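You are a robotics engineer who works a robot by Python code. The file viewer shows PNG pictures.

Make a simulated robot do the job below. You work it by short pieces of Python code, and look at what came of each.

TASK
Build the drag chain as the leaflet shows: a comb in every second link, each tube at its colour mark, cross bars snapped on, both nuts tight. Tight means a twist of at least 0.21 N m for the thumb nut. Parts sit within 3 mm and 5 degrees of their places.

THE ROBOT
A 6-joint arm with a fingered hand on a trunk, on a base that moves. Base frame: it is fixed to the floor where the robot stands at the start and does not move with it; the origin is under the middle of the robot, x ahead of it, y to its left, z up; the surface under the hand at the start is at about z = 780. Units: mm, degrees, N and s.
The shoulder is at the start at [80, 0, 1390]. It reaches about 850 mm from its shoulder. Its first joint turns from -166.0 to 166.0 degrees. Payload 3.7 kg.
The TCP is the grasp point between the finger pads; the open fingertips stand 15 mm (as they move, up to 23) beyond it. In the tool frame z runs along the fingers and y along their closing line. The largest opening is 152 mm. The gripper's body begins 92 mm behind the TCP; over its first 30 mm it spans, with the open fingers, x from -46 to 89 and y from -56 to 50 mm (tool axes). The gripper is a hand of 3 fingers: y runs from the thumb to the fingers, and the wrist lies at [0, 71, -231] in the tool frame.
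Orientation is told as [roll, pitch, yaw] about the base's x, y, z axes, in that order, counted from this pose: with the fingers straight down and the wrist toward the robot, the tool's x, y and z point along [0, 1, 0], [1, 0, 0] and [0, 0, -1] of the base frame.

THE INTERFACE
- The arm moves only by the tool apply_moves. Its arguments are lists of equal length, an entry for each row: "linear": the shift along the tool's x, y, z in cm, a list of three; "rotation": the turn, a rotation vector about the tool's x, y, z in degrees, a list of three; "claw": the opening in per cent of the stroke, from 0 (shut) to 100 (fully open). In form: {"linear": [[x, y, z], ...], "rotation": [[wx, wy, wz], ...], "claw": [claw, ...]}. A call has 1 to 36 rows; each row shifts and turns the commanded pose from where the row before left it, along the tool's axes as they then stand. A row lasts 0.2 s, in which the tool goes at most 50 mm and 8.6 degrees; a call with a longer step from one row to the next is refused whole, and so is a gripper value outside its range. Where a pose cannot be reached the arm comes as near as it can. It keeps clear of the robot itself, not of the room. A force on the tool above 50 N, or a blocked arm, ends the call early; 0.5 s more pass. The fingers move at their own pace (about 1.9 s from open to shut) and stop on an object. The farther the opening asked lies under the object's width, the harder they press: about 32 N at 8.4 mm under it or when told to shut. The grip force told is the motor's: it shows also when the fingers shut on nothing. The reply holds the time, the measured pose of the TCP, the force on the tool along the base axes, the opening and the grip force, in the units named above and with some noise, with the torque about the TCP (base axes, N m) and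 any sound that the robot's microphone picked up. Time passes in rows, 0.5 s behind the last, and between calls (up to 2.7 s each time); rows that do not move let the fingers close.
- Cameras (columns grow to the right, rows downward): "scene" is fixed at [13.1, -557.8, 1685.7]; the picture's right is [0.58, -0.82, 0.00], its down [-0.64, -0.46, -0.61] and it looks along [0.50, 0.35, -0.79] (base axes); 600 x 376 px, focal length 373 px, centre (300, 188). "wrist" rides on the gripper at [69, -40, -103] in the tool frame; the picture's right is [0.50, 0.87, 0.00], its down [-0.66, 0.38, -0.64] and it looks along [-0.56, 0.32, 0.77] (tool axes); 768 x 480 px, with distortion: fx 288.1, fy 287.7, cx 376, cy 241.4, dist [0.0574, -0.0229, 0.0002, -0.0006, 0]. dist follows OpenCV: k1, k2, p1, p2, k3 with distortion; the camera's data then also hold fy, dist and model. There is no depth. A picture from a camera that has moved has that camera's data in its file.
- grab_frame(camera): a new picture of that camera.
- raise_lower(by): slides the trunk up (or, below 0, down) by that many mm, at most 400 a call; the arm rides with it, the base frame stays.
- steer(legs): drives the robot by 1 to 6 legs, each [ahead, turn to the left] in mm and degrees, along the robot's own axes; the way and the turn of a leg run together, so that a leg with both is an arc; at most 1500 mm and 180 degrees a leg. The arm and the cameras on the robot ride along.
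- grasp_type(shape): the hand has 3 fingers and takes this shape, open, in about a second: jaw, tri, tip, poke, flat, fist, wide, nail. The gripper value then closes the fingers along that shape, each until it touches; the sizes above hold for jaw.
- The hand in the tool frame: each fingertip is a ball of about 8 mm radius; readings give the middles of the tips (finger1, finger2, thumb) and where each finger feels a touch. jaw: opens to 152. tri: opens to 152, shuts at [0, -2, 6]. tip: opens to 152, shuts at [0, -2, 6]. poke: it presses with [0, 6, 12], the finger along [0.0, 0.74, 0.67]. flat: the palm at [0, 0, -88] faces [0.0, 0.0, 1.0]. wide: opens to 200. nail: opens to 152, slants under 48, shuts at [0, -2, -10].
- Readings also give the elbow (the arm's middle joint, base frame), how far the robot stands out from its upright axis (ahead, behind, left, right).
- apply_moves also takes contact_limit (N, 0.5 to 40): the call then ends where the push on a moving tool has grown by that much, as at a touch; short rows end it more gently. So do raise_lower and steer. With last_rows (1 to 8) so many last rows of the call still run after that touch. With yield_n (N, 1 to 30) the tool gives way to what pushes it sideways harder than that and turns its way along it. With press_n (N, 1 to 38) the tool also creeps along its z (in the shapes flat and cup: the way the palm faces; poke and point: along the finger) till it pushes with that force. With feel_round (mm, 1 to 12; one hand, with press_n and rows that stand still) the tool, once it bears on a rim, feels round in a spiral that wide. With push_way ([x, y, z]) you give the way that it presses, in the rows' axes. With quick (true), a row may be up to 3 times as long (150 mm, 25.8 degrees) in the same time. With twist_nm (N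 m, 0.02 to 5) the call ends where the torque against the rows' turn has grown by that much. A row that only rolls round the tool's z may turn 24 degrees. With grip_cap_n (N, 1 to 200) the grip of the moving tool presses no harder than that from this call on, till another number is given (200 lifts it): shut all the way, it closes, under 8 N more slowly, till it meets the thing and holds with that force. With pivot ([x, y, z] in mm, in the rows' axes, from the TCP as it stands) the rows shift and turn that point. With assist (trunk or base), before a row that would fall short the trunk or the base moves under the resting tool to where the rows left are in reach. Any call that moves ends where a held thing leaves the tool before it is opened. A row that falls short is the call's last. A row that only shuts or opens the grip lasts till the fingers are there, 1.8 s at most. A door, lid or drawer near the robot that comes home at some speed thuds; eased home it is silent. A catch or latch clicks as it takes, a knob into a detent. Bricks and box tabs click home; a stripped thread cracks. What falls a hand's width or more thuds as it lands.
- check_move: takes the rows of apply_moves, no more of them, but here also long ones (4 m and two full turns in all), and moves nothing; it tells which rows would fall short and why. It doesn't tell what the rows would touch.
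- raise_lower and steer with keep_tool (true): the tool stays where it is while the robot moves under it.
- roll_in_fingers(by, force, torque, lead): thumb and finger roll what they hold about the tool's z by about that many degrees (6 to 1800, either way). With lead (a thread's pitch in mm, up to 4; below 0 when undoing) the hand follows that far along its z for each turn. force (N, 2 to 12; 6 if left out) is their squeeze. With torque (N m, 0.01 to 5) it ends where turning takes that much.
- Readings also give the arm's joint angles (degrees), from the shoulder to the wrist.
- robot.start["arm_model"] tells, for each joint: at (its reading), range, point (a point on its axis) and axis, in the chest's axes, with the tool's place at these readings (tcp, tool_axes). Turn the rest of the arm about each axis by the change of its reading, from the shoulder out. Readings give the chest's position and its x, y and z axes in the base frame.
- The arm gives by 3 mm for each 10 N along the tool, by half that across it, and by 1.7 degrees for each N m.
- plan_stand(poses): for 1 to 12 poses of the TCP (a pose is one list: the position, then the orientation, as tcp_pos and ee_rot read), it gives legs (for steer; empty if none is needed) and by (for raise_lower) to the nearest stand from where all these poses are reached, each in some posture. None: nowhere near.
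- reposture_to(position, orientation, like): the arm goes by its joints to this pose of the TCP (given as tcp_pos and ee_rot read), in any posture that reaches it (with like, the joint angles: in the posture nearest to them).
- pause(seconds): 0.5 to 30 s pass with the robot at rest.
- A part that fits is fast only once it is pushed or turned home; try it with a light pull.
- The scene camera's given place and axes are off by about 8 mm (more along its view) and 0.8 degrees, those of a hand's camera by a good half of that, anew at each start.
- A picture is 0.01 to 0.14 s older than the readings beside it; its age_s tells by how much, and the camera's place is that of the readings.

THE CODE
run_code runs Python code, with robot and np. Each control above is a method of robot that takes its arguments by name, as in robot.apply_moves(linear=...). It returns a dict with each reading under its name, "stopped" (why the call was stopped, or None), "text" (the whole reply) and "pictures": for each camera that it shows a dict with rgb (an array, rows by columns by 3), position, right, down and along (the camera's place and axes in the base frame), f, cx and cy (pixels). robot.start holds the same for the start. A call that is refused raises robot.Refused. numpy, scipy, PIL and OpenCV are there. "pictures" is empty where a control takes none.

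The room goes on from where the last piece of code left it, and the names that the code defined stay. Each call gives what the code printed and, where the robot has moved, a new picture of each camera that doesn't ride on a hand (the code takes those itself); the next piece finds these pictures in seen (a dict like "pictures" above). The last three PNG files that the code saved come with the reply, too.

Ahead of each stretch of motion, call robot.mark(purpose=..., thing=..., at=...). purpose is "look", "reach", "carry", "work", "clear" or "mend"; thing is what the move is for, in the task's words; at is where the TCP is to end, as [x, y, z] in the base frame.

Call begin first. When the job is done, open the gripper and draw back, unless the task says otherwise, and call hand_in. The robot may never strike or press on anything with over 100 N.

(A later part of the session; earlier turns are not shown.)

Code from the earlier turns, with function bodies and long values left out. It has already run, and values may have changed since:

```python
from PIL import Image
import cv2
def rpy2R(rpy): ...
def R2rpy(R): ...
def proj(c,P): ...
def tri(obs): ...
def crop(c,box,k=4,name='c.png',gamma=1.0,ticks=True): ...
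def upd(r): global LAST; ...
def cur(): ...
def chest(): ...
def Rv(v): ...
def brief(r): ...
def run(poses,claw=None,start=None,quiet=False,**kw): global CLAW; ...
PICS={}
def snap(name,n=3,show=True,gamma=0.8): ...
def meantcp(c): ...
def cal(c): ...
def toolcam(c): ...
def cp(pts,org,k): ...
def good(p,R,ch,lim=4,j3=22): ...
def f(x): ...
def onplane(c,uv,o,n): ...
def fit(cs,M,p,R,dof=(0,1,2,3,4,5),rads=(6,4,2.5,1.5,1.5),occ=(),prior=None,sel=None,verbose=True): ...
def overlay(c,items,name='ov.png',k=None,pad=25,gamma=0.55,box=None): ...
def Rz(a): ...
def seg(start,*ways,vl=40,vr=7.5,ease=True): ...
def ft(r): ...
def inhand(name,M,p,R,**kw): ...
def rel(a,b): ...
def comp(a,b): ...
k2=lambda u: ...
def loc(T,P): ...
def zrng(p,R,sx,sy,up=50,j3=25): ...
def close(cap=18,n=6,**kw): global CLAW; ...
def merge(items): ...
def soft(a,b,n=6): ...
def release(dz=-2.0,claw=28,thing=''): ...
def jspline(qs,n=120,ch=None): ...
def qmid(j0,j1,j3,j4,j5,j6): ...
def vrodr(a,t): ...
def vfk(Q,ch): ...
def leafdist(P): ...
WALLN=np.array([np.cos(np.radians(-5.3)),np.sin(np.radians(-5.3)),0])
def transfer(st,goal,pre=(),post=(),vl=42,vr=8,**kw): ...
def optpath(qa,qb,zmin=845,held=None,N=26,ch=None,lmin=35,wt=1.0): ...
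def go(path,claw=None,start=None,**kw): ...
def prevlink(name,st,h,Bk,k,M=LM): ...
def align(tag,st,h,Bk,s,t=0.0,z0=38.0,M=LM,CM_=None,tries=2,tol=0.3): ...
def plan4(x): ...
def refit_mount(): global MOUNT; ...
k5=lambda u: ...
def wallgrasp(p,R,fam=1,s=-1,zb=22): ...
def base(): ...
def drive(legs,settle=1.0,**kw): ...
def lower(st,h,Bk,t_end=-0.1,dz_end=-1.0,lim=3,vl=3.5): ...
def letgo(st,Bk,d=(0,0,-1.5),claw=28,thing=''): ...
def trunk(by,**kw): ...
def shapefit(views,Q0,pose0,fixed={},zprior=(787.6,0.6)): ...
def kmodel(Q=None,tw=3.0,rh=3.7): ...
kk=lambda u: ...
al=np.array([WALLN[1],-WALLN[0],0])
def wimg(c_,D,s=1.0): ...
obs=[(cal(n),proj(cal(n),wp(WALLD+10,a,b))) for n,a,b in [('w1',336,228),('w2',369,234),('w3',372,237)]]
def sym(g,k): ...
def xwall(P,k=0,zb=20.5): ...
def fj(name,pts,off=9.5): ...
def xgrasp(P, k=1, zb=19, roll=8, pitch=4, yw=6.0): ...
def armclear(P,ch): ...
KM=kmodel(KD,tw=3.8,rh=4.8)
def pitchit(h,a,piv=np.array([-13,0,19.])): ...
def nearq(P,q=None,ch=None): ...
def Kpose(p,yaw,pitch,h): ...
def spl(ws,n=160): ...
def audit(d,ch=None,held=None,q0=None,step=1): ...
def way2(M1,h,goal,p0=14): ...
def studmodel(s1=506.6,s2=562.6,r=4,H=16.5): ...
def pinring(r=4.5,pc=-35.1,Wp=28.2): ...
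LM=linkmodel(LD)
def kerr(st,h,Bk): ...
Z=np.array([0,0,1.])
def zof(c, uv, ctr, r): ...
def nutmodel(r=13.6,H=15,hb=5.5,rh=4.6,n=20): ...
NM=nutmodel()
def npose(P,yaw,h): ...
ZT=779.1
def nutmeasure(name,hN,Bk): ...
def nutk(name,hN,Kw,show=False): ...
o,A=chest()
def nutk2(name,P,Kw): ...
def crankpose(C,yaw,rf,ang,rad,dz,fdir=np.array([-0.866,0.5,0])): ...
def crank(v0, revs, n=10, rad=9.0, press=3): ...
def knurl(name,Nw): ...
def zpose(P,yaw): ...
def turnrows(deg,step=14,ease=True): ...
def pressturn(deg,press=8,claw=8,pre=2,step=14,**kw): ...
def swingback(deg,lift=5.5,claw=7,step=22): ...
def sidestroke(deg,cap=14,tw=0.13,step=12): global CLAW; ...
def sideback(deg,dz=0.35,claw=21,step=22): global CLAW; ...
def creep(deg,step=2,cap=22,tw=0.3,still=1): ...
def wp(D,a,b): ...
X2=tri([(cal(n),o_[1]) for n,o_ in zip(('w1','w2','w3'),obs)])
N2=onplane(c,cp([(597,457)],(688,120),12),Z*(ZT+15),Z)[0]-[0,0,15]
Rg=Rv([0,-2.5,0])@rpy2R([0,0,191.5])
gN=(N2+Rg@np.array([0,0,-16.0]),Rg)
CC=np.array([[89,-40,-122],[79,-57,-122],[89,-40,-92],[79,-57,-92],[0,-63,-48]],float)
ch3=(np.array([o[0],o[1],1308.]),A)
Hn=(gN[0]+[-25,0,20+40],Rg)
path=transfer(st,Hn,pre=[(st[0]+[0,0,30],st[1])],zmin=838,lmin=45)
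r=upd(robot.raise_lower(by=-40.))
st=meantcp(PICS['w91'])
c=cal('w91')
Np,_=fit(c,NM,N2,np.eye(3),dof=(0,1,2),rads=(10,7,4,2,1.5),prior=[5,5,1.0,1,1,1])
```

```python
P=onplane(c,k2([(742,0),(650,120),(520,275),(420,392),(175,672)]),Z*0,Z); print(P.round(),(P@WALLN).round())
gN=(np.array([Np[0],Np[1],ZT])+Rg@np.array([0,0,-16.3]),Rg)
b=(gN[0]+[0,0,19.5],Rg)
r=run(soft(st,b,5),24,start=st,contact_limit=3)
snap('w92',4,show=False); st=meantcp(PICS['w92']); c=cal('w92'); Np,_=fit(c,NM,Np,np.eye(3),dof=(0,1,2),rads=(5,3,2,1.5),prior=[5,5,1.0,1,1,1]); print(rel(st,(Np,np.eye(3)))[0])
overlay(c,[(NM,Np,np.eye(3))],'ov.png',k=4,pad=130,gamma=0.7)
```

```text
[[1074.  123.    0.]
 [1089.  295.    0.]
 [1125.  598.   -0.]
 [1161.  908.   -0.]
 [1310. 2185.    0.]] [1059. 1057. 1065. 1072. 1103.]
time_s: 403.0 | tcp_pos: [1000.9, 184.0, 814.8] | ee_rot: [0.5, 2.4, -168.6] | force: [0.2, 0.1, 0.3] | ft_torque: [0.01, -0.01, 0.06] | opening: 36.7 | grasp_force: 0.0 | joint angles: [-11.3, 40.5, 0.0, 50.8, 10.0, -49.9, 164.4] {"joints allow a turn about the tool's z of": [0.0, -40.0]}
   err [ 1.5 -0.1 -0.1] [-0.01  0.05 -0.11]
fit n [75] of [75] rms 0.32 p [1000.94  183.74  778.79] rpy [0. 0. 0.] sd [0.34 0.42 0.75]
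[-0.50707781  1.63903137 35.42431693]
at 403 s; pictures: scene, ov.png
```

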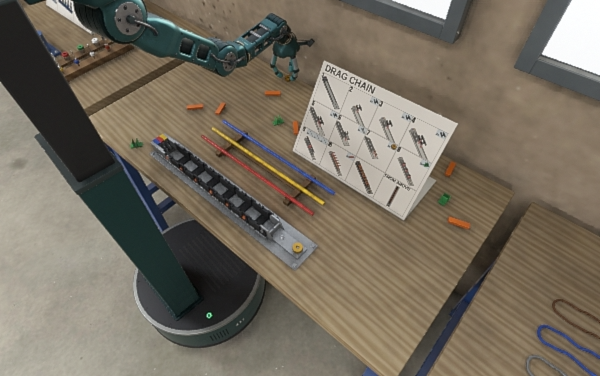

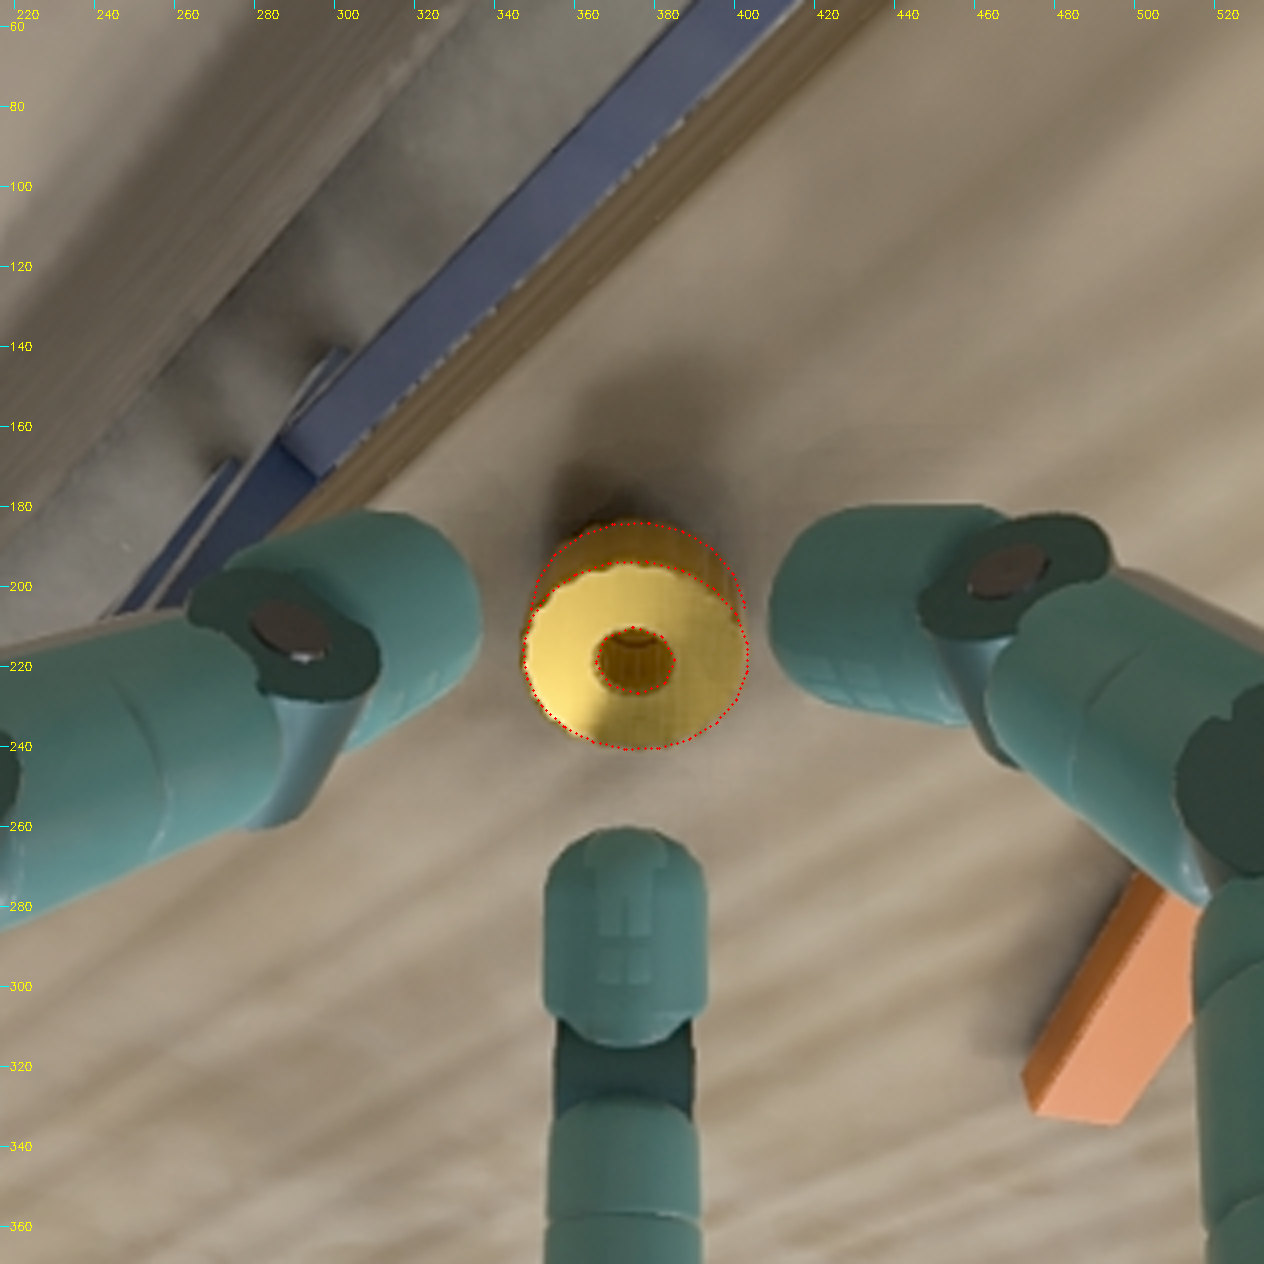

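```python
gN=(np.array([Np[0],Np[1],Np[2]])+Rg@np.array([0,0,-16.0]),Rg)
r=run(soft(st,(gN[0]+[0,0,3],Rg),4)+[(gN[0]+[0,0,1.5],Rg),gN,(gN[0]-[0,0,0.7],Rg)],24,start=st,contact_limit=2); ft(r)
r=close(10,n=3)
snap('w92g',4,show=False); st=meantcp(PICS['w92g']); hN=inhand('w92g',NM,*rel(st,(Np,np.eye(3))),dof=(0,1,2,3,4),rads=(5,3,2,1.5),prior=[5,5,2,3,3,1])
print('tips in nut frame',loc(hN,np.array(r['fingertips'])).round(1))
overlay(toolcam(PICS['w92g']),[(NM,*hN)],'ov.png',k=5,pad=60,gamma=0.8)
```

```text
time_s: 405.1 | tcp_pos: [998.1, 186.6, 795.6] | ee_rot: [0.6, 2.4, -168.2] | force: [0.0, -0.2, 0.4] | ft_torque: [0.01, 0.05, 0.04] | opening: 36.9 | grasp_force: 0.0 | joint angles: [-11.3, 40.5, 0.0, 46.6, 11.0, -45.8, 162.9] {'stopped': "stopped in row 7: the force on the tool changed by as much as was asked; the commanded pose now lies on the row's line, as far along as the tool got", "joints allow a turn about the tool's z of": [0.0, -40.0], 'stopped in row 7': "the force on the tool changed by as much as was asked; the commanded pose now lies on the row's line, as far along as the tool got"}
   err [-2.1  2.9  1.5] [-0.11  0.03  0.29]
  tips [[22.6, 13.1, 6.3], [-23.6, 13.0, 6.1], [-0.6, -27.7, 5.8]] touch None grip 0.0 open 36.9
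time_s: 406.5 | tcp_pos: [997.8, 184.7, 797.3] | ee_rot: [0.6, 2.4, -168.2] | force: [0.8, 0.3, 0.6] | ft_torque: [-0.04, -0.04, -0.02] | opening: 22.3 | grasp_force: 6.8 | joint angles: [-11.2, 40.3, 0.0, 47.0, 11.0, -46.0, 162.8] {'mean force': [-0.24, 0.06, 0.7], 'touch': [[11.7, 6.8, 6.8], [-9.6, 7.3, 6.1], [0.9, -13.8, 5.6]], "joints allow a turn about the tool's z of": [0.0, -40.0]}
  tips [[17.6, 10.3, 5.5], [-15.9, 8.5, 6.0], [0.3, -19.7, 6.0]] touch [[11.7, 6.8, 6.8], [-9.6, 7.3, 6.1], [0.9, -13.8, 5.6]] grip 6.8 open 22.3
fit n [51] of [51] rms 0.36 p [ 0.89 -0.53 17.04] rpy [-179.98   -1.25  -78.35] sd [0.84 1.02 1.21 1.72 1.81]
tips in nut frame [[ -7.5 -18.6  11.4]
 [-12.5  14.6  10.8]
 [ 18.4   4.5  11.4]]
at 407 s; pictures: scene, ov.png
```

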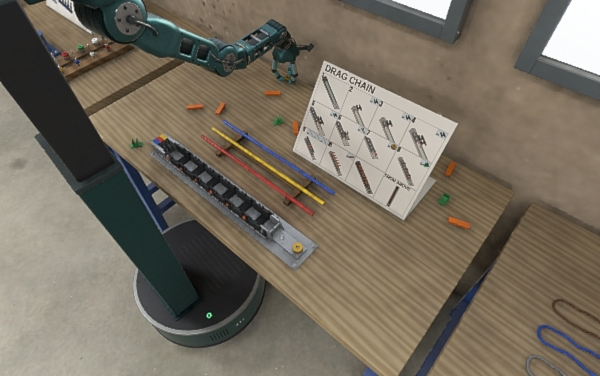

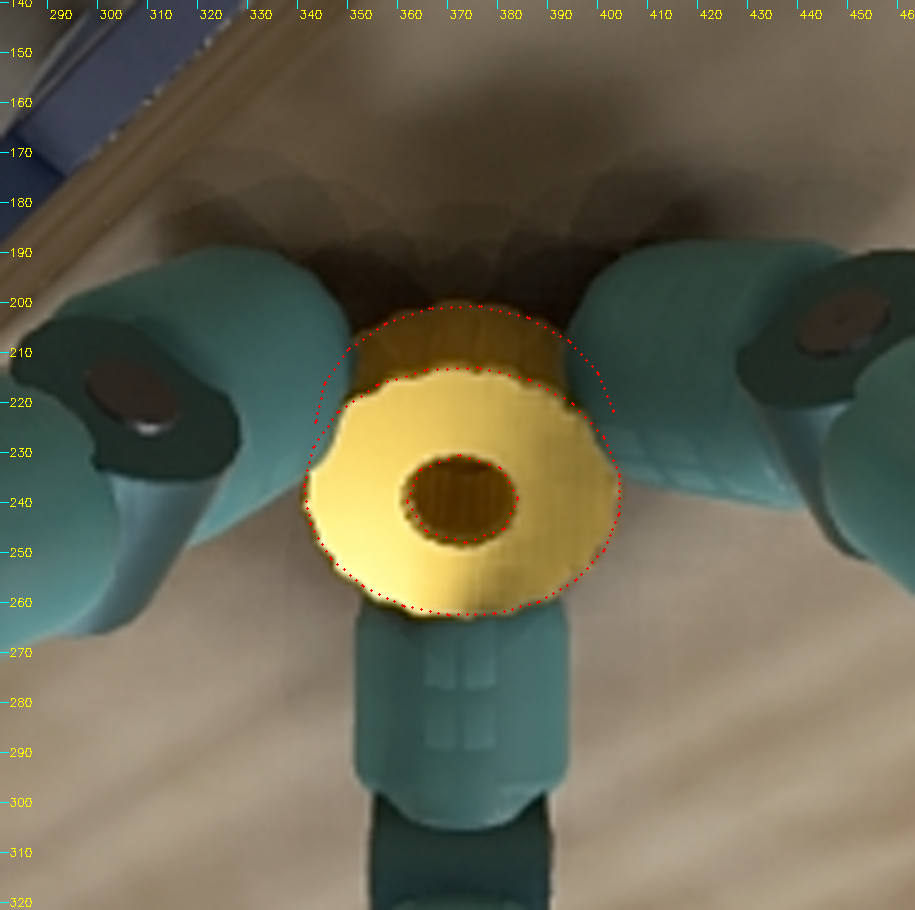

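```python
Kw=(np.array([414.3,-201.9,781.6]),Rz(-97.3)); SI=Kw[0]+Kw[1]@np.array([16.1,0,0]); print(SI)
robot.mark(purpose='carry',thing='thumb nut',at=(SI+[0,0,28]).round(1).tolist())
path=seg(st,(st[0]+[0,0,12],st[1]),(st[0]+[-35,0,24],Rz(3)@st[1]),vl=12)
r=go(path,0,st); ft(r)
r=upd(robot.raise_lower(by=float(1420-chest()[0][2]))); brief(r); ft(r); print(chest()[0])
snap('w93',4,show=False); st=meantcp(PICS['w93']); hN=inhand('w93',NM,*hN,dof=(0,1,2,3,4),rads=(5,3,2,1.5),prior=[5,5,1,3,3,1])
print('nut axis in tool',hN[1][:,2].round(3))
goal=npose(SI+[0,0,34],203,hN); print(armclear(goal,chest())[0][0])
path=transfer(st,goal,post=[(goal[0]+[0,0,14],goal[1])],zmin=838,lmin=45,vl=38)
```

```text
[ 412.2542598  -217.86950053  781.6       ]
time_s: 408.3 | tcp_pos: [962.7, 185.6, 819.7] | ee_rot: [0.3, 2.4, -165.5] | force: [1.0, -1.0, -0.5] | ft_torque: [0.02, 0.02, -0.02] | opening: 21.1 | grasp_force: 9.6 | joint angles: [-10.6, 32.0, 0.0, 67.8, 12.0, -59.0, 161.7] {'touch': [[11.8, 7.6, 7.7], [-9.8, 6.5, 5.7], [1.1, -14.3, 6.5]], "joints allow a turn about the tool's z of": [0.0, -70.0]}
   err [ 0.   1.4 -0.8] [ 0.21  0.07 -0.19]
  tips [[17.6, 9.8, 7.3], [-16.1, 9.0, 5.4], [0.6, -19.1, 6.2]] touch [[11.8, 7.6, 7.7], [-9.8, 6.5, 5.7], [1.1, -14.3, 6.5]] grip 9.6 open 21.1
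time_s: 410.3 | tcp_pos: [963.2, 184.0, 931.3] | ee_rot: [0.4, 2.4, -165.4] | force: [0.3, -0.8, -0.5] | ft_torque: [-0.01, 0.01, 0.04] | opening: 21.3 | grasp_force: 6.9 | joint angles: [-10.7, 32.0, 0.0, 67.8, 12.0, -59.0, 161.8] {'touch': [[11.5, 6.7, 6.9], [-9.7, 8.0, 6.3], [1.6, -14.3, 6.2]]}
  tips [[17.6, 9.8, 7.3], [-16.1, 9.0, 5.4], [0.6, -19.1, 6.2]] touch [[11.5, 6.7, 6.9], [-9.7, 8.0, 6.3], [1.6, -14.3, 6.2]] grip 6.9 open 21.3
[ 332.3  192.5 1420.8]
fit n [52] of [52] rms 0.32 p [ 1.26 -0.59 17.06] rpy [179.88  -1.16 -78.35] sd [0.57 0.63 0.72 1.7  1.56]
nut axis in tool [ 0.002 -0.02  -1.   ]
[87.0, 23.0, 0.0, 61.0, 35.0, -106.0, 62.0]
low z [912, 905, 900, 897, 894, 892, 890, 886, 880, 873, 866, 861, 855, 849, 841] leaf 44.0 wall 26.0 elbow z 1079.0 tilt 2.0 q [ -11.   -2.   66.   12. -110.   64.] [ 87.  32. 111.  39. -58. 162.]
rows 21 feasible True
at 410 s; pictures: scene
```

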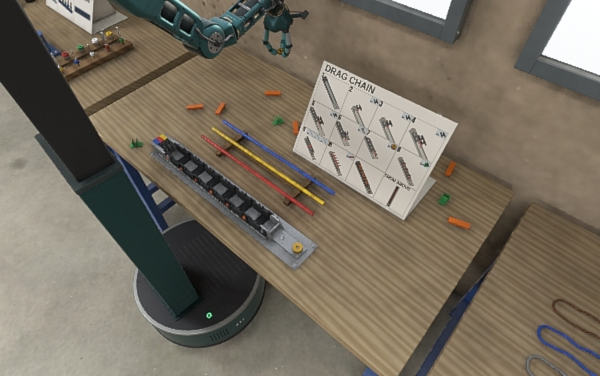

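```python
r=go(path,0,st); ft(r)
NO=(np.array([72.3,-0.4,5.3]),np.eye(3))
KN=merge([(KM,np.zeros(3),np.eye(3)),(NM,*NO),(LM,np.array([-68.7,0,0]),Rz(0.9))])
def nutk(name,hN,Kw,show=False,box=(120,60,640,340)):
    snap(name,4,show=show); st=meantcp(PICS[name]); c=cal(name)
    hN=inhand(name,NM,*hN,dof=(0,1,2,3,4),rads=(4,2.5,1.5),prior=[3,3,0.7,2,2,1],verbose=False); Nw=comp(st,hN)
    Kw=fit(c,KN,*Kw,dof=(0,1,2,5),rads=(7,5,3,2,1.5,1.5),occ=[(NM,*Nw)],prior=[3,3,2,1,1,1])
    a=rel(Kw,Nw); print('nut in bracket',a[0].round(2),a[1][:,2].round(3),'tcp',rel(Kw,st)[0].round(2),'in hand',hN[0].round(2))
    overlay(c,[(KN,*Kw),(NM,*Nw)],'ov.png',k=3,box=box,gamma=0.9); return st,hN,Kw,a
st,hN,Kw,a=nutk('w94',hN,Kw)
```

```text
time_s: 415.0 | tcp_pos: [413.1, -217.0, 831.9] | ee_rot: [0.1, 0.4, -156.7] | force: [-0.1, 0.8, -1.5] | ft_torque: [0.0, -0.03, -0.03] | opening: 20.5 | grasp_force: 10.2 | joint angles: [86.7, 23.4, 0.0, 61.5, 34.9, -105.7, 61.5] {'touch': [[13.5, 6.7, 7.0], [-9.9, 8.0, 7.0], [2.0, -12.9, 6.1]], "joints allow a turn about the tool's z of": [100.0, -30.0]}
   err [ 1.9 -0.1 -0.8] [ 0.07 -0.41  0.3 ]
  tips [[17.6, 9.8, 7.3], [-15.7, 8.5, 5.9], [0.6, -19.1, 6.2]] touch [[13.5, 6.7, 7.0], [-9.9, 8.0, 7.0], [2.0, -12.9, 6.1]] grip 10.2 open 20.5
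fit n [544] of [700] rms 0.33 p [ 412.68 -200.11  781.75] rpy [  0.     0.   -96.81] sd [0.08 0.08 0.16 0.05]
nut in bracket [18.19  4.44 33.24] [0.004 0.017 1.   ] tcp [17.08  3.18 50.48] in hand [ 1.55 -0.44 17.24]
at 415 s; pictures: scene, ov.png
```

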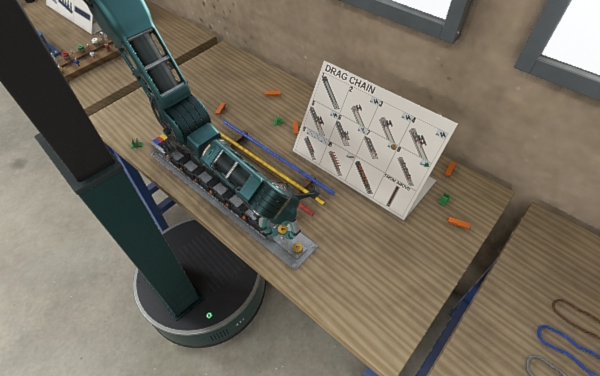

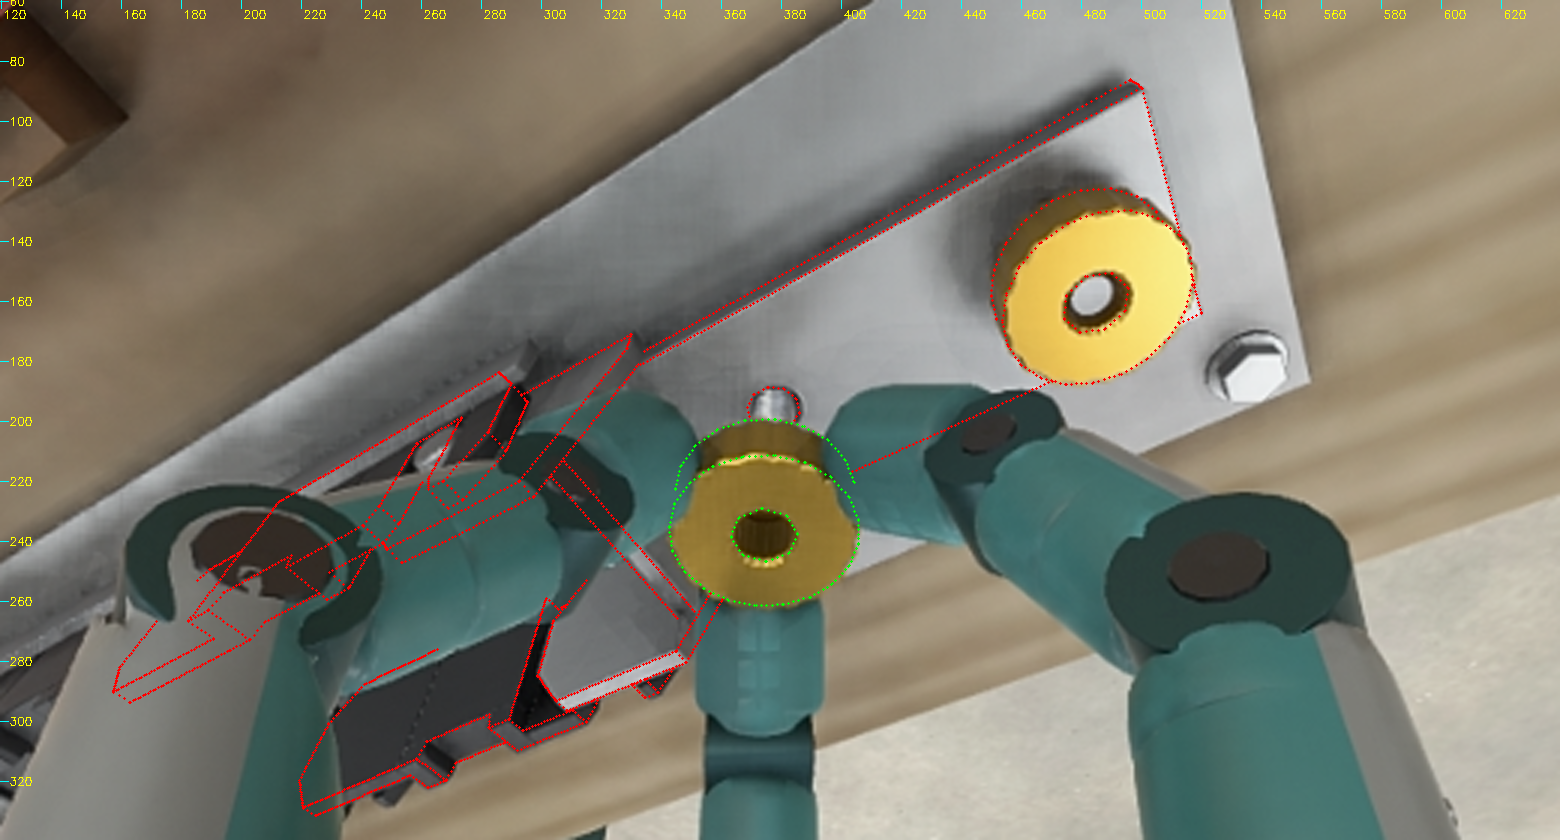

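```python
c=cal('w94')
def ring(s_,t_,r,z,n=8): 
    a_=np.linspace(0,2*np.pi,n+1); q=[(s_+r*np.cos(x)/np.cos(np.pi/n)**0.5,t_+r*np.sin(x)/np.cos(np.pi/n)**0.5,z) for x in a_]; return list(zip(q[:-1],q[1:]))
im=crop(c,(360,178,396,206),30,None,1.3)
for (s_,t_,r_,z_,col) in ((17,0,4.8,5.2,(255,0,0)),(16.3,0,4,5.2,(0,255,0)),(16.3,0,4,12,(0,128,255))):
    for x in np.linspace(0,2*np.pi,60):
        u=proj(c,Kw[0]+Kw[1]@np.array([s_+r_*np.cos(x),t_+r_*np.sin(x),z_])); cv2.circle(im,tuple(((u-[360,178]+.5)*30).astype(int).tolist()),2,col,-1)
Image.fromarray(im).save('c.png')
for n,uv in (('w88',cp([(110,820)],(250,114),5)),('w83',cp([(832,975)],(255,114),5))):
    pass
```

```text
at 415 s; pictures: c.png
```

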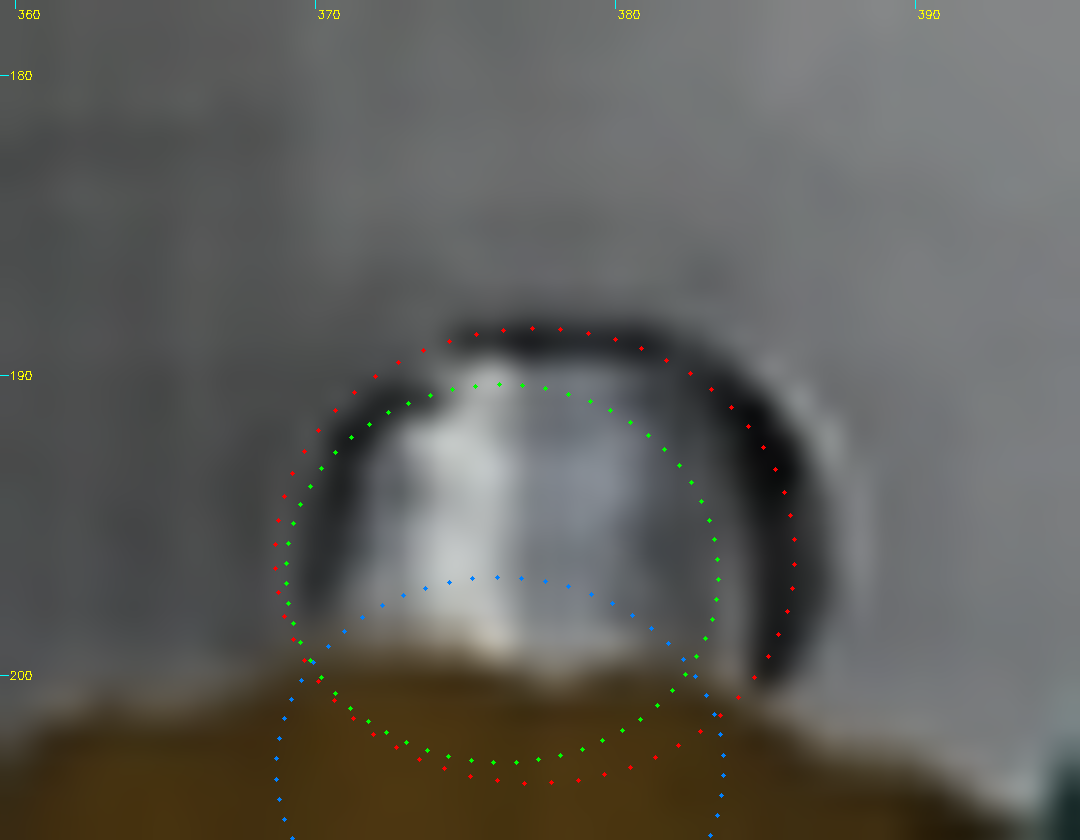

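```python
T1=np.array([16.8,0.0])
b=(st[0]+Kw[1]@np.array([T1[0]-a[0][0],T1[1]-a[0][1],22.5-a[0][2]]),st[1])
r=run(soft(st,b,6),0,start=st)
st,hN,Kw,a=nutk('w95',hN,Kw)
```

```text
time_s: 416.7 | tcp_pos: [407.9, -215.2, 821.0] | ee_rot: [0.1, 0.3, -156.7] | force: [-1.1, 0.8, -0.6] | ft_torque: [0.0, 0.01, -0.02] | opening: 21.2 | grasp_force: 9.7 | joint angles: [87.5, 24.0, 0.0, 58.0, 34.2, -103.8, 59.2] {'touch': [[13.0, 7.3, 5.8], [-10.2, 8.2, 5.4], [1.2, -12.9, 5.3]], "joints allow a turn about the tool's z of": [100.0, -240.0]}
   err [-1.7  0.3 -0.5] [0.03 0.05 0.09]
fit n [567] of [680] rms 0.35 p [ 412.75 -199.86  780.24] rpy [  0.     0.   -96.86] sd [0.07 0.07 0.15 0.05]
nut in bracket [17.33 -1.66 22.81] [0.014 0.027 1.   ] tcp [16.43 -2.59 40.04] in hand [ 1.23 -0.27 17.24]
at 417 s; pictures: scene, ov.png
```

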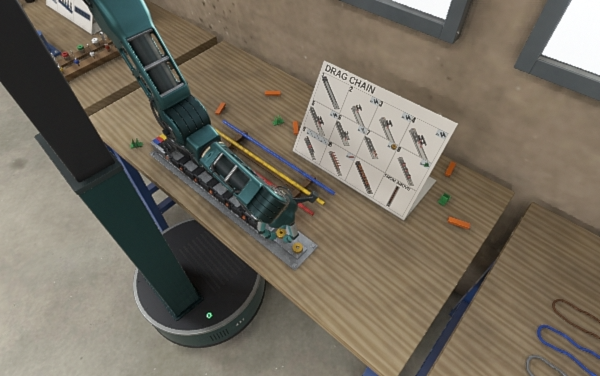

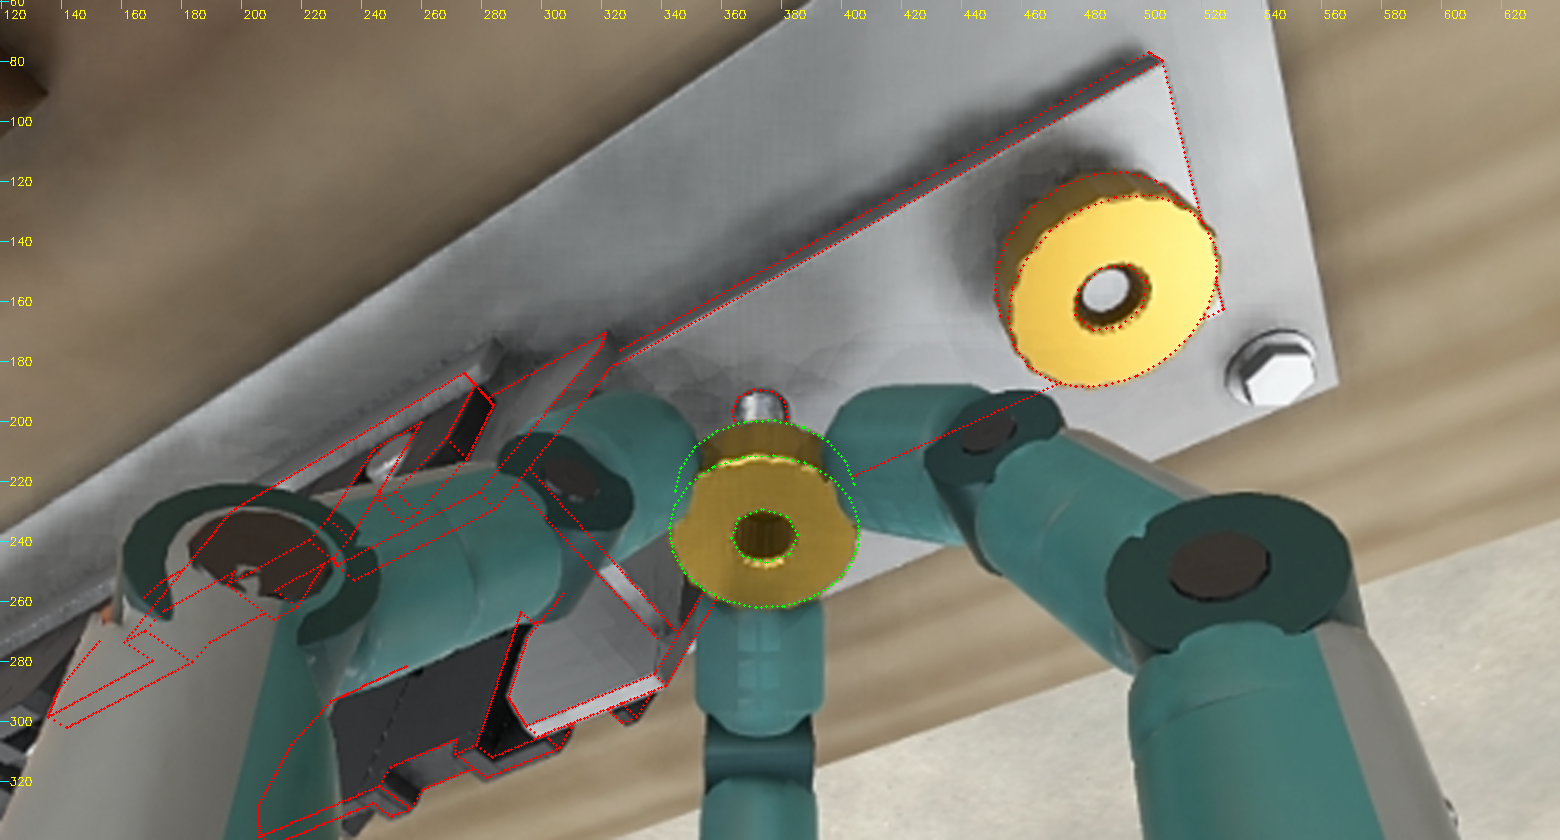

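```python
b=(st[0]+Kw[1]@np.array([T1[0]-a[0][0],(T1[1]-a[0][1])*0.8,20.8-a[0][2]]),st[1])
r=run(soft(st,b,5),0,start=st)
st,hN,Kw,a=nutk('w96',hN,Kw)
if np.hypot(*(a[0][:2]-T1))<0.75:
    b=(st[0]+Kw[1]@np.array([(T1[0]-a[0][0])*0.5,(T1[1]-a[0][1])*0.5,10.5-a[0][2]]),st[1])
    r=run(seg(st,b,vl=1.6,ease=False),0,start=st,contact_limit=3); ft(r)
    st,hN,Kw,a=nutk('w97',hN,Kw)
```

```text
time_s: 418.2 | tcp_pos: [410.5, -217.2, 819.4] | ee_rot: [0.1, 0.2, -156.7] | force: [-0.4, -0.1, -1.2] | ft_torque: [0.02, 0.0, 0.02] | opening: 20.0 | grasp_force: 9.9 | joint angles: [87.2, 24.4, 0.0, 57.2, 34.2, -103.2, 59.1] {'touch': [[13.4, 7.2, 7.3], [-10.7, 8.6, 6.3], [1.7, -12.7, 5.9]], "joints allow a turn about the tool's z of": [100.0, -240.0]}
   err [ 0.9 -1.7  1.1] [-0.07  0.08  0.08]
fit n [543] of [673] rms 0.34 p [ 412.83 -199.63  780.99] rpy [  0.     0.   -96.83] sd [0.07 0.07 0.14 0.05]
nut in bracket [19.    0.47 21.09] [0.011 0.024 1.   ] tcp [17.98 -0.51 38.5 ] in hand [ 1.34 -0.26 17.41]
at 418 s; pictures: scene, ov.png
```

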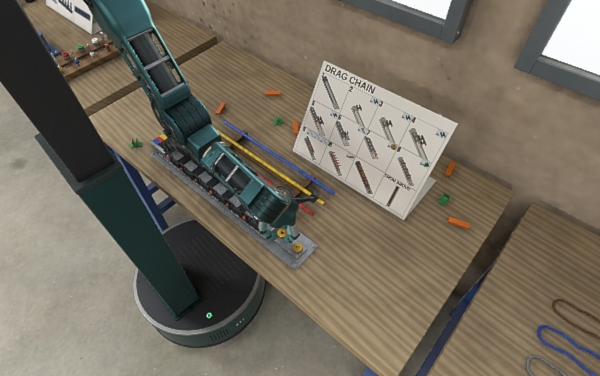

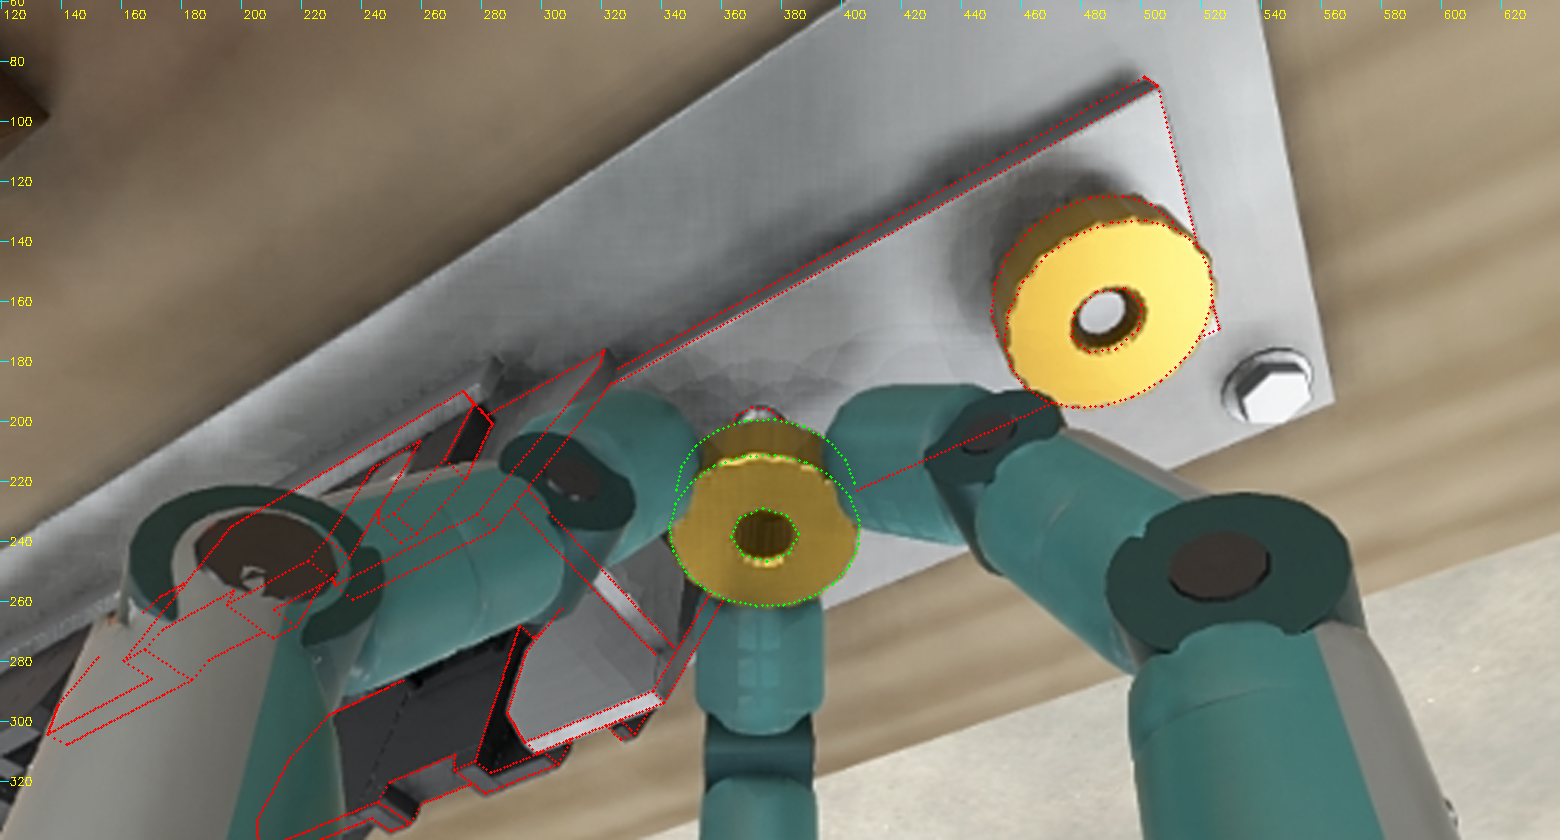

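```python
b=(st[0]+Kw[1]@np.array([(T1[0]-a[0][0])*0.65,(T1[1]-a[0][1])*0.5,-0.3]),st[1])
r=run(soft(st,b,5),0,start=st)
st,hN,Kw,a=nutk('w97',hN,Kw)
if np.hypot(*(a[0][:2]-T1))<1.1:
    b=(st[0]+Kw[1]@np.array([(T1[0]-a[0][0])*0.5,(T1[1]-a[0][1])*0.5,10.5-a[0][2]]),st[1])
    r=run(seg(st,b,vl=1.6,ease=False),0,start=st,contact_limit=3); ft(r)
    st,hN,Kw,a=nutk('w98',hN,Kw)
```

```text
time_s: 419.7 | tcp_pos: [409.6, -213.8, 819.5] | ee_rot: [0.1, 0.3, -156.7] | force: [0.0, 0.8, -0.2] | ft_torque: [-0.07, 0.0, -0.01] | opening: 22.2 | grasp_force: 8.1 | joint angles: [87.2, 23.7, 0.0, 58.1, 34.2, -103.4, 59.2] {'touch': [[11.7, 6.7, 6.8], [-10.1, 7.0, 5.8], [0.9, -12.4, 5.8]], "joints allow a turn about the tool's z of": [100.0, -240.0]}
   err [-0.5  2.2  0.3] [ 0.03 -0.05  0.04]
fit n [553] of [683] rms 0.34 p [ 412.63 -199.77  781.05] rpy [  0.     0.   -96.83] sd [0.07 0.07 0.14 0.05]
nut in bracket [15.24  0.1  20.24] [0.013 0.026 1.   ] tcp [14.88 -0.72 37.58] in hand [ 0.69 -0.45 17.35]
at 420 s; pictures: scene, ov.png
```

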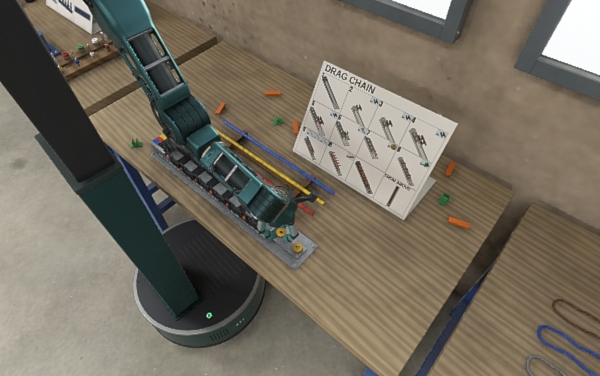

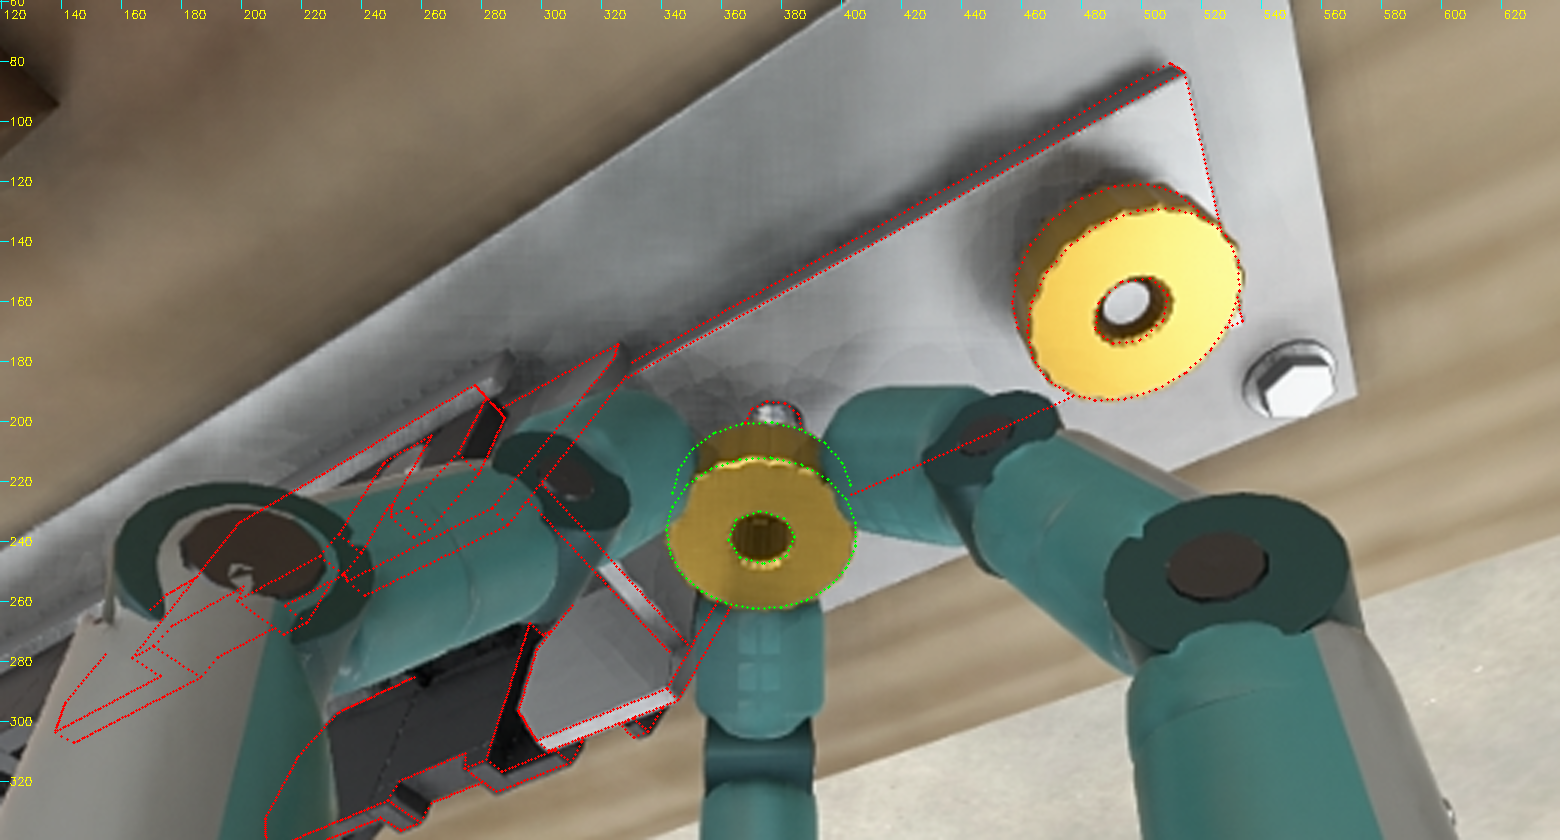

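```python
b=(st[0]+Kw[1]@np.array([0.4,0,10.5-a[0][2]]),st[1])
r=run(seg(st,b,vl=1.4,ease=False),0,start=st,contact_limit=3); ft(r)
st,hN,Kw,a=nutk('w98',hN,Kw)
```

```text
time_s: 421.7 | tcp_pos: [410.0, -216.0, 811.5] | ee_rot: [0.2, 0.3, -156.7] | force: [2.0, -1.6, -2.4] | ft_torque: [0.02, -0.02, -0.01] | opening: 20.6 | grasp_force: 10.0 | joint angles: [87.3, 24.5, 0.0, 54.9, 34.0, -101.5, 57.8] {'stopped': "stopped in row 7: the force on the tool changed by as much as was asked; the commanded pose now lies on the row's line, as far along as the tool got", 'touch': [[13.7, 7.3, 7.2], [-9.7, 7.9, 5.7], [0.8, -12.8, 6.4]], "joints allow a turn about the tool's z of": [100.0, -240.0], 'stopped in row 7': "the force on the tool changed by as much as was asked; the commanded pose now lies on the row's line, as far along as the tool got"}
   err [-0.1 -1.1  2.6] [-0.07 -0.06  0.07]
  tips [[16.8, 10.1, 7.3], [-15.7, 8.5, 5.9], [-0.4, -18.3, 5.5]] touch [[13.7, 7.3, 7.2], [-9.7, 7.9, 5.7], [0.8, -12.8, 6.4]] grip 10.0 open 20.6
fit n [494] of [617] rms 0.34 p [ 412.75 -200.68  781.04] rpy [  0.     0.   -96.83] sd [0.07 0.08 0.14 0.05]
nut in bracket [17.15  0.25 11.91] [0.011 0.01  1.   ] tcp [15.94 -0.72 29.34] in hand [ 1.48 -0.14 17.44]
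at 422 s; pictures: scene, ov.png
```

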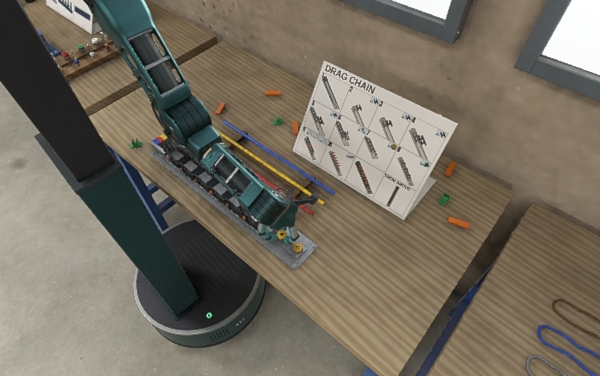

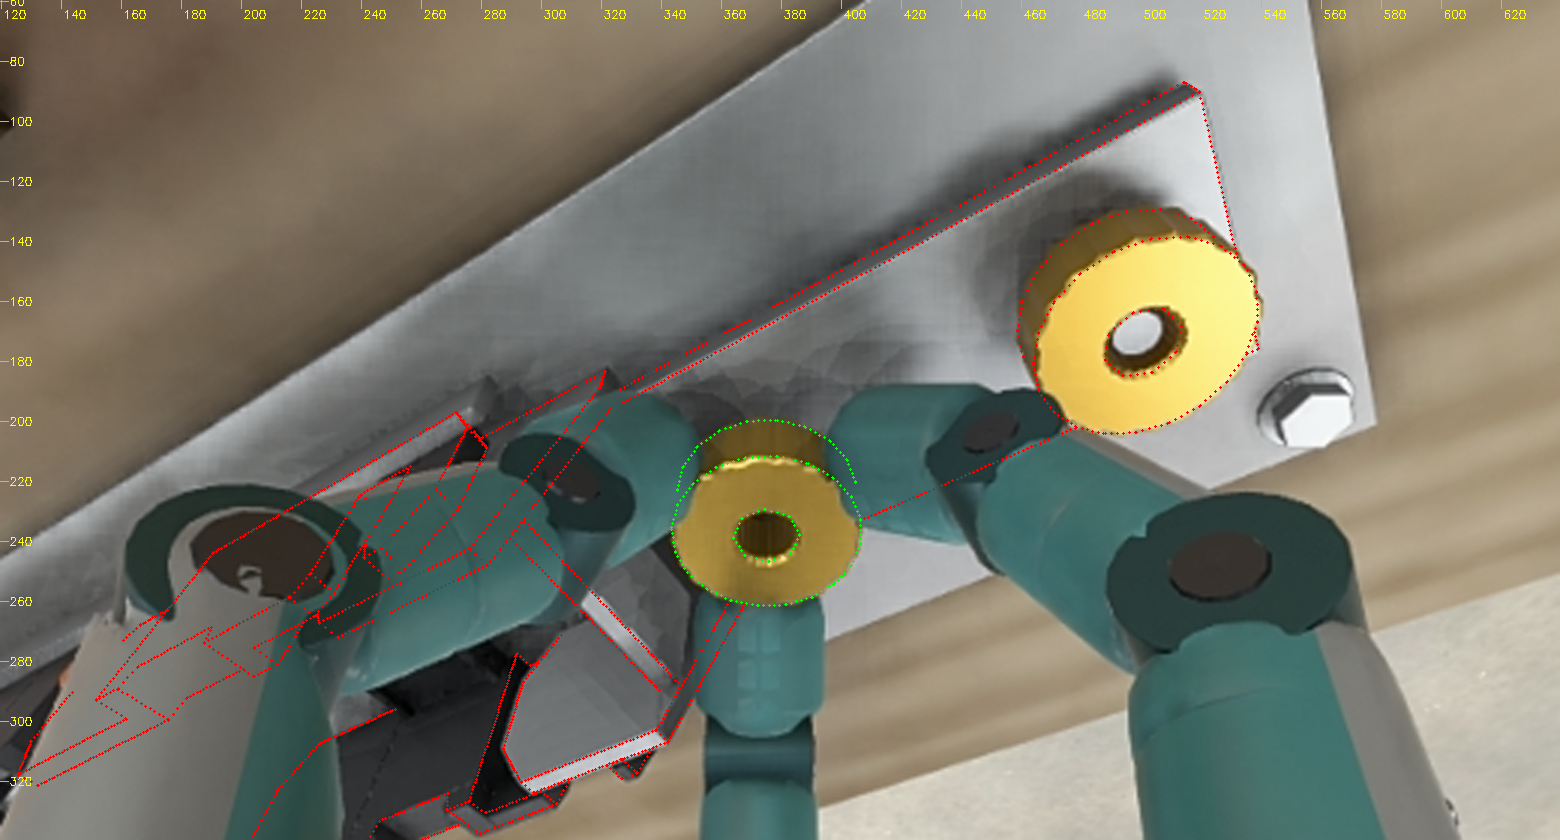

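```python
Nw=comp(Kw,(np.array([17.0,0.1,11.9]),np.eye(3)))
for dz in (36,31,25):
    P=Nw[0]+[0,0,dz]; qs=[good(P,rpy2R([0,0,y]),chest(),0.5,5) for y in range(90,-271,-5)]
    print(dz,''.join('#' if q else '.' for q in qs),'min j3',min(q[0][3] for q in qs if q).round(),'min j5',min(q[0][5] for q in qs if q).round())
```

```text
36 ..############################.............############################.. min j3 49.0 min j5 -114.0
31 ..###############################.......###############################.. min j3 43.0 min j5 -114.0
25 ..#####################################################################.. min j3 38.0 min j5 -113.0
at 422 s; pictures: none, as the robot has not moved
```

```python
robot.mark(purpose='work',thing='thumb nut',at=(Nw[0]+[0,0,24.5]).round(1).tolist())
r=run([st],21,start=st,quiet=True); ft(r)
r=upd(robot.raise_lower(by=15.5)); brief(r); print(chest()[0])
for dz in (34,31,24):
    P=Nw[0]+[0,0,dz]; qs=[good(P,rpy2R([0,0,y]),chest(),0.5,5) for y in range(90,-271,-5)]
    print(dz,''.join('#' if q else '.' for q in qs),'min j3',min(q[0][3] for q in qs if q).round(),'min j5',min(q[0][5] for q in qs if q).round())
def nutfix(name,Kw,z,show=True):
    snap(name,4,show=False); st=meantcp(PICS[name]); c=cal(name); P=(np.array([17.0,0.1,z]),np.eye(3))
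    Kw=fit(c,KN,*Kw,dof=(0,1,2,5),rads=(7,5,3,2,1.5,1.5),occ=[(NM,*comp(Kw,P))],prior=[3,3,2,1,1,0.5])
    Nw=fit(c,NM,*comp(Kw,P),dof=(0,1,2),rads=(5,3,2,1.5),prior=[0.3,0.3,5,1,1,1],occ=[(KN,*Kw)]); a=rel(Kw,Nw)
    print('nut in bracket',a[0].round(2),'nut in hand',rel(st,Nw)[0].round(2))
    if show: overlay(c,[(KN,*Kw),(NM,*Nw)],'ov.png',k=3,box=(120,60,640,340),gamma=0.8)
    return st,Kw,Nw,a
st,Kw,Nw,a=nutfix('w99',Kw,11.9)
```

```text
tips [[21.7, 12.1, 6.3], [-19.7, 10.4, 5.9], [0.5, -24.2, 6.2]] touch [None, None, [-5.0, -28.6, 11.2]] grip 0.1 open 32.6
time_s: 423.7 | tcp_pos: [408.7, -213.9, 826.5] | ee_rot: [0.0, 0.3, -156.7] | force: [-0.9, -0.1, -0.5] | ft_torque: [0.0, 0.03, -0.01] | opening: 30.3 | grasp_force: 0.0 | joint angles: [87.3, 24.4, 0.0, 55.2, 33.9, -101.6, 57.9] {}
[ 333.1  192.7 1434.7]
34 ..#####################################################################.. min j3 33.0 min j5 -110.0
31 ..#####################################################################.. min j3 31.0 min j5 -108.0
24 ..#####################################################################.. min j3 24.0 min j5 -105.0
fit n [593] of [693] rms 0.34 p [ 412.44 -200.06  781.42] rpy [  0.     0.   -96.84] sd [0.08 0.08 0.15 0.05]
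fit n [71] of [71] rms 0.29 p [ 410.44 -217.1   792.98] rpy [  0.     0.   -96.84] sd [0.18 0.25 0.44]
nut in bracket [17.16  0.05 11.57] nut in hand [ 2.91  0.18 32.97]
at 424 s; pictures: scene, ov.png
```

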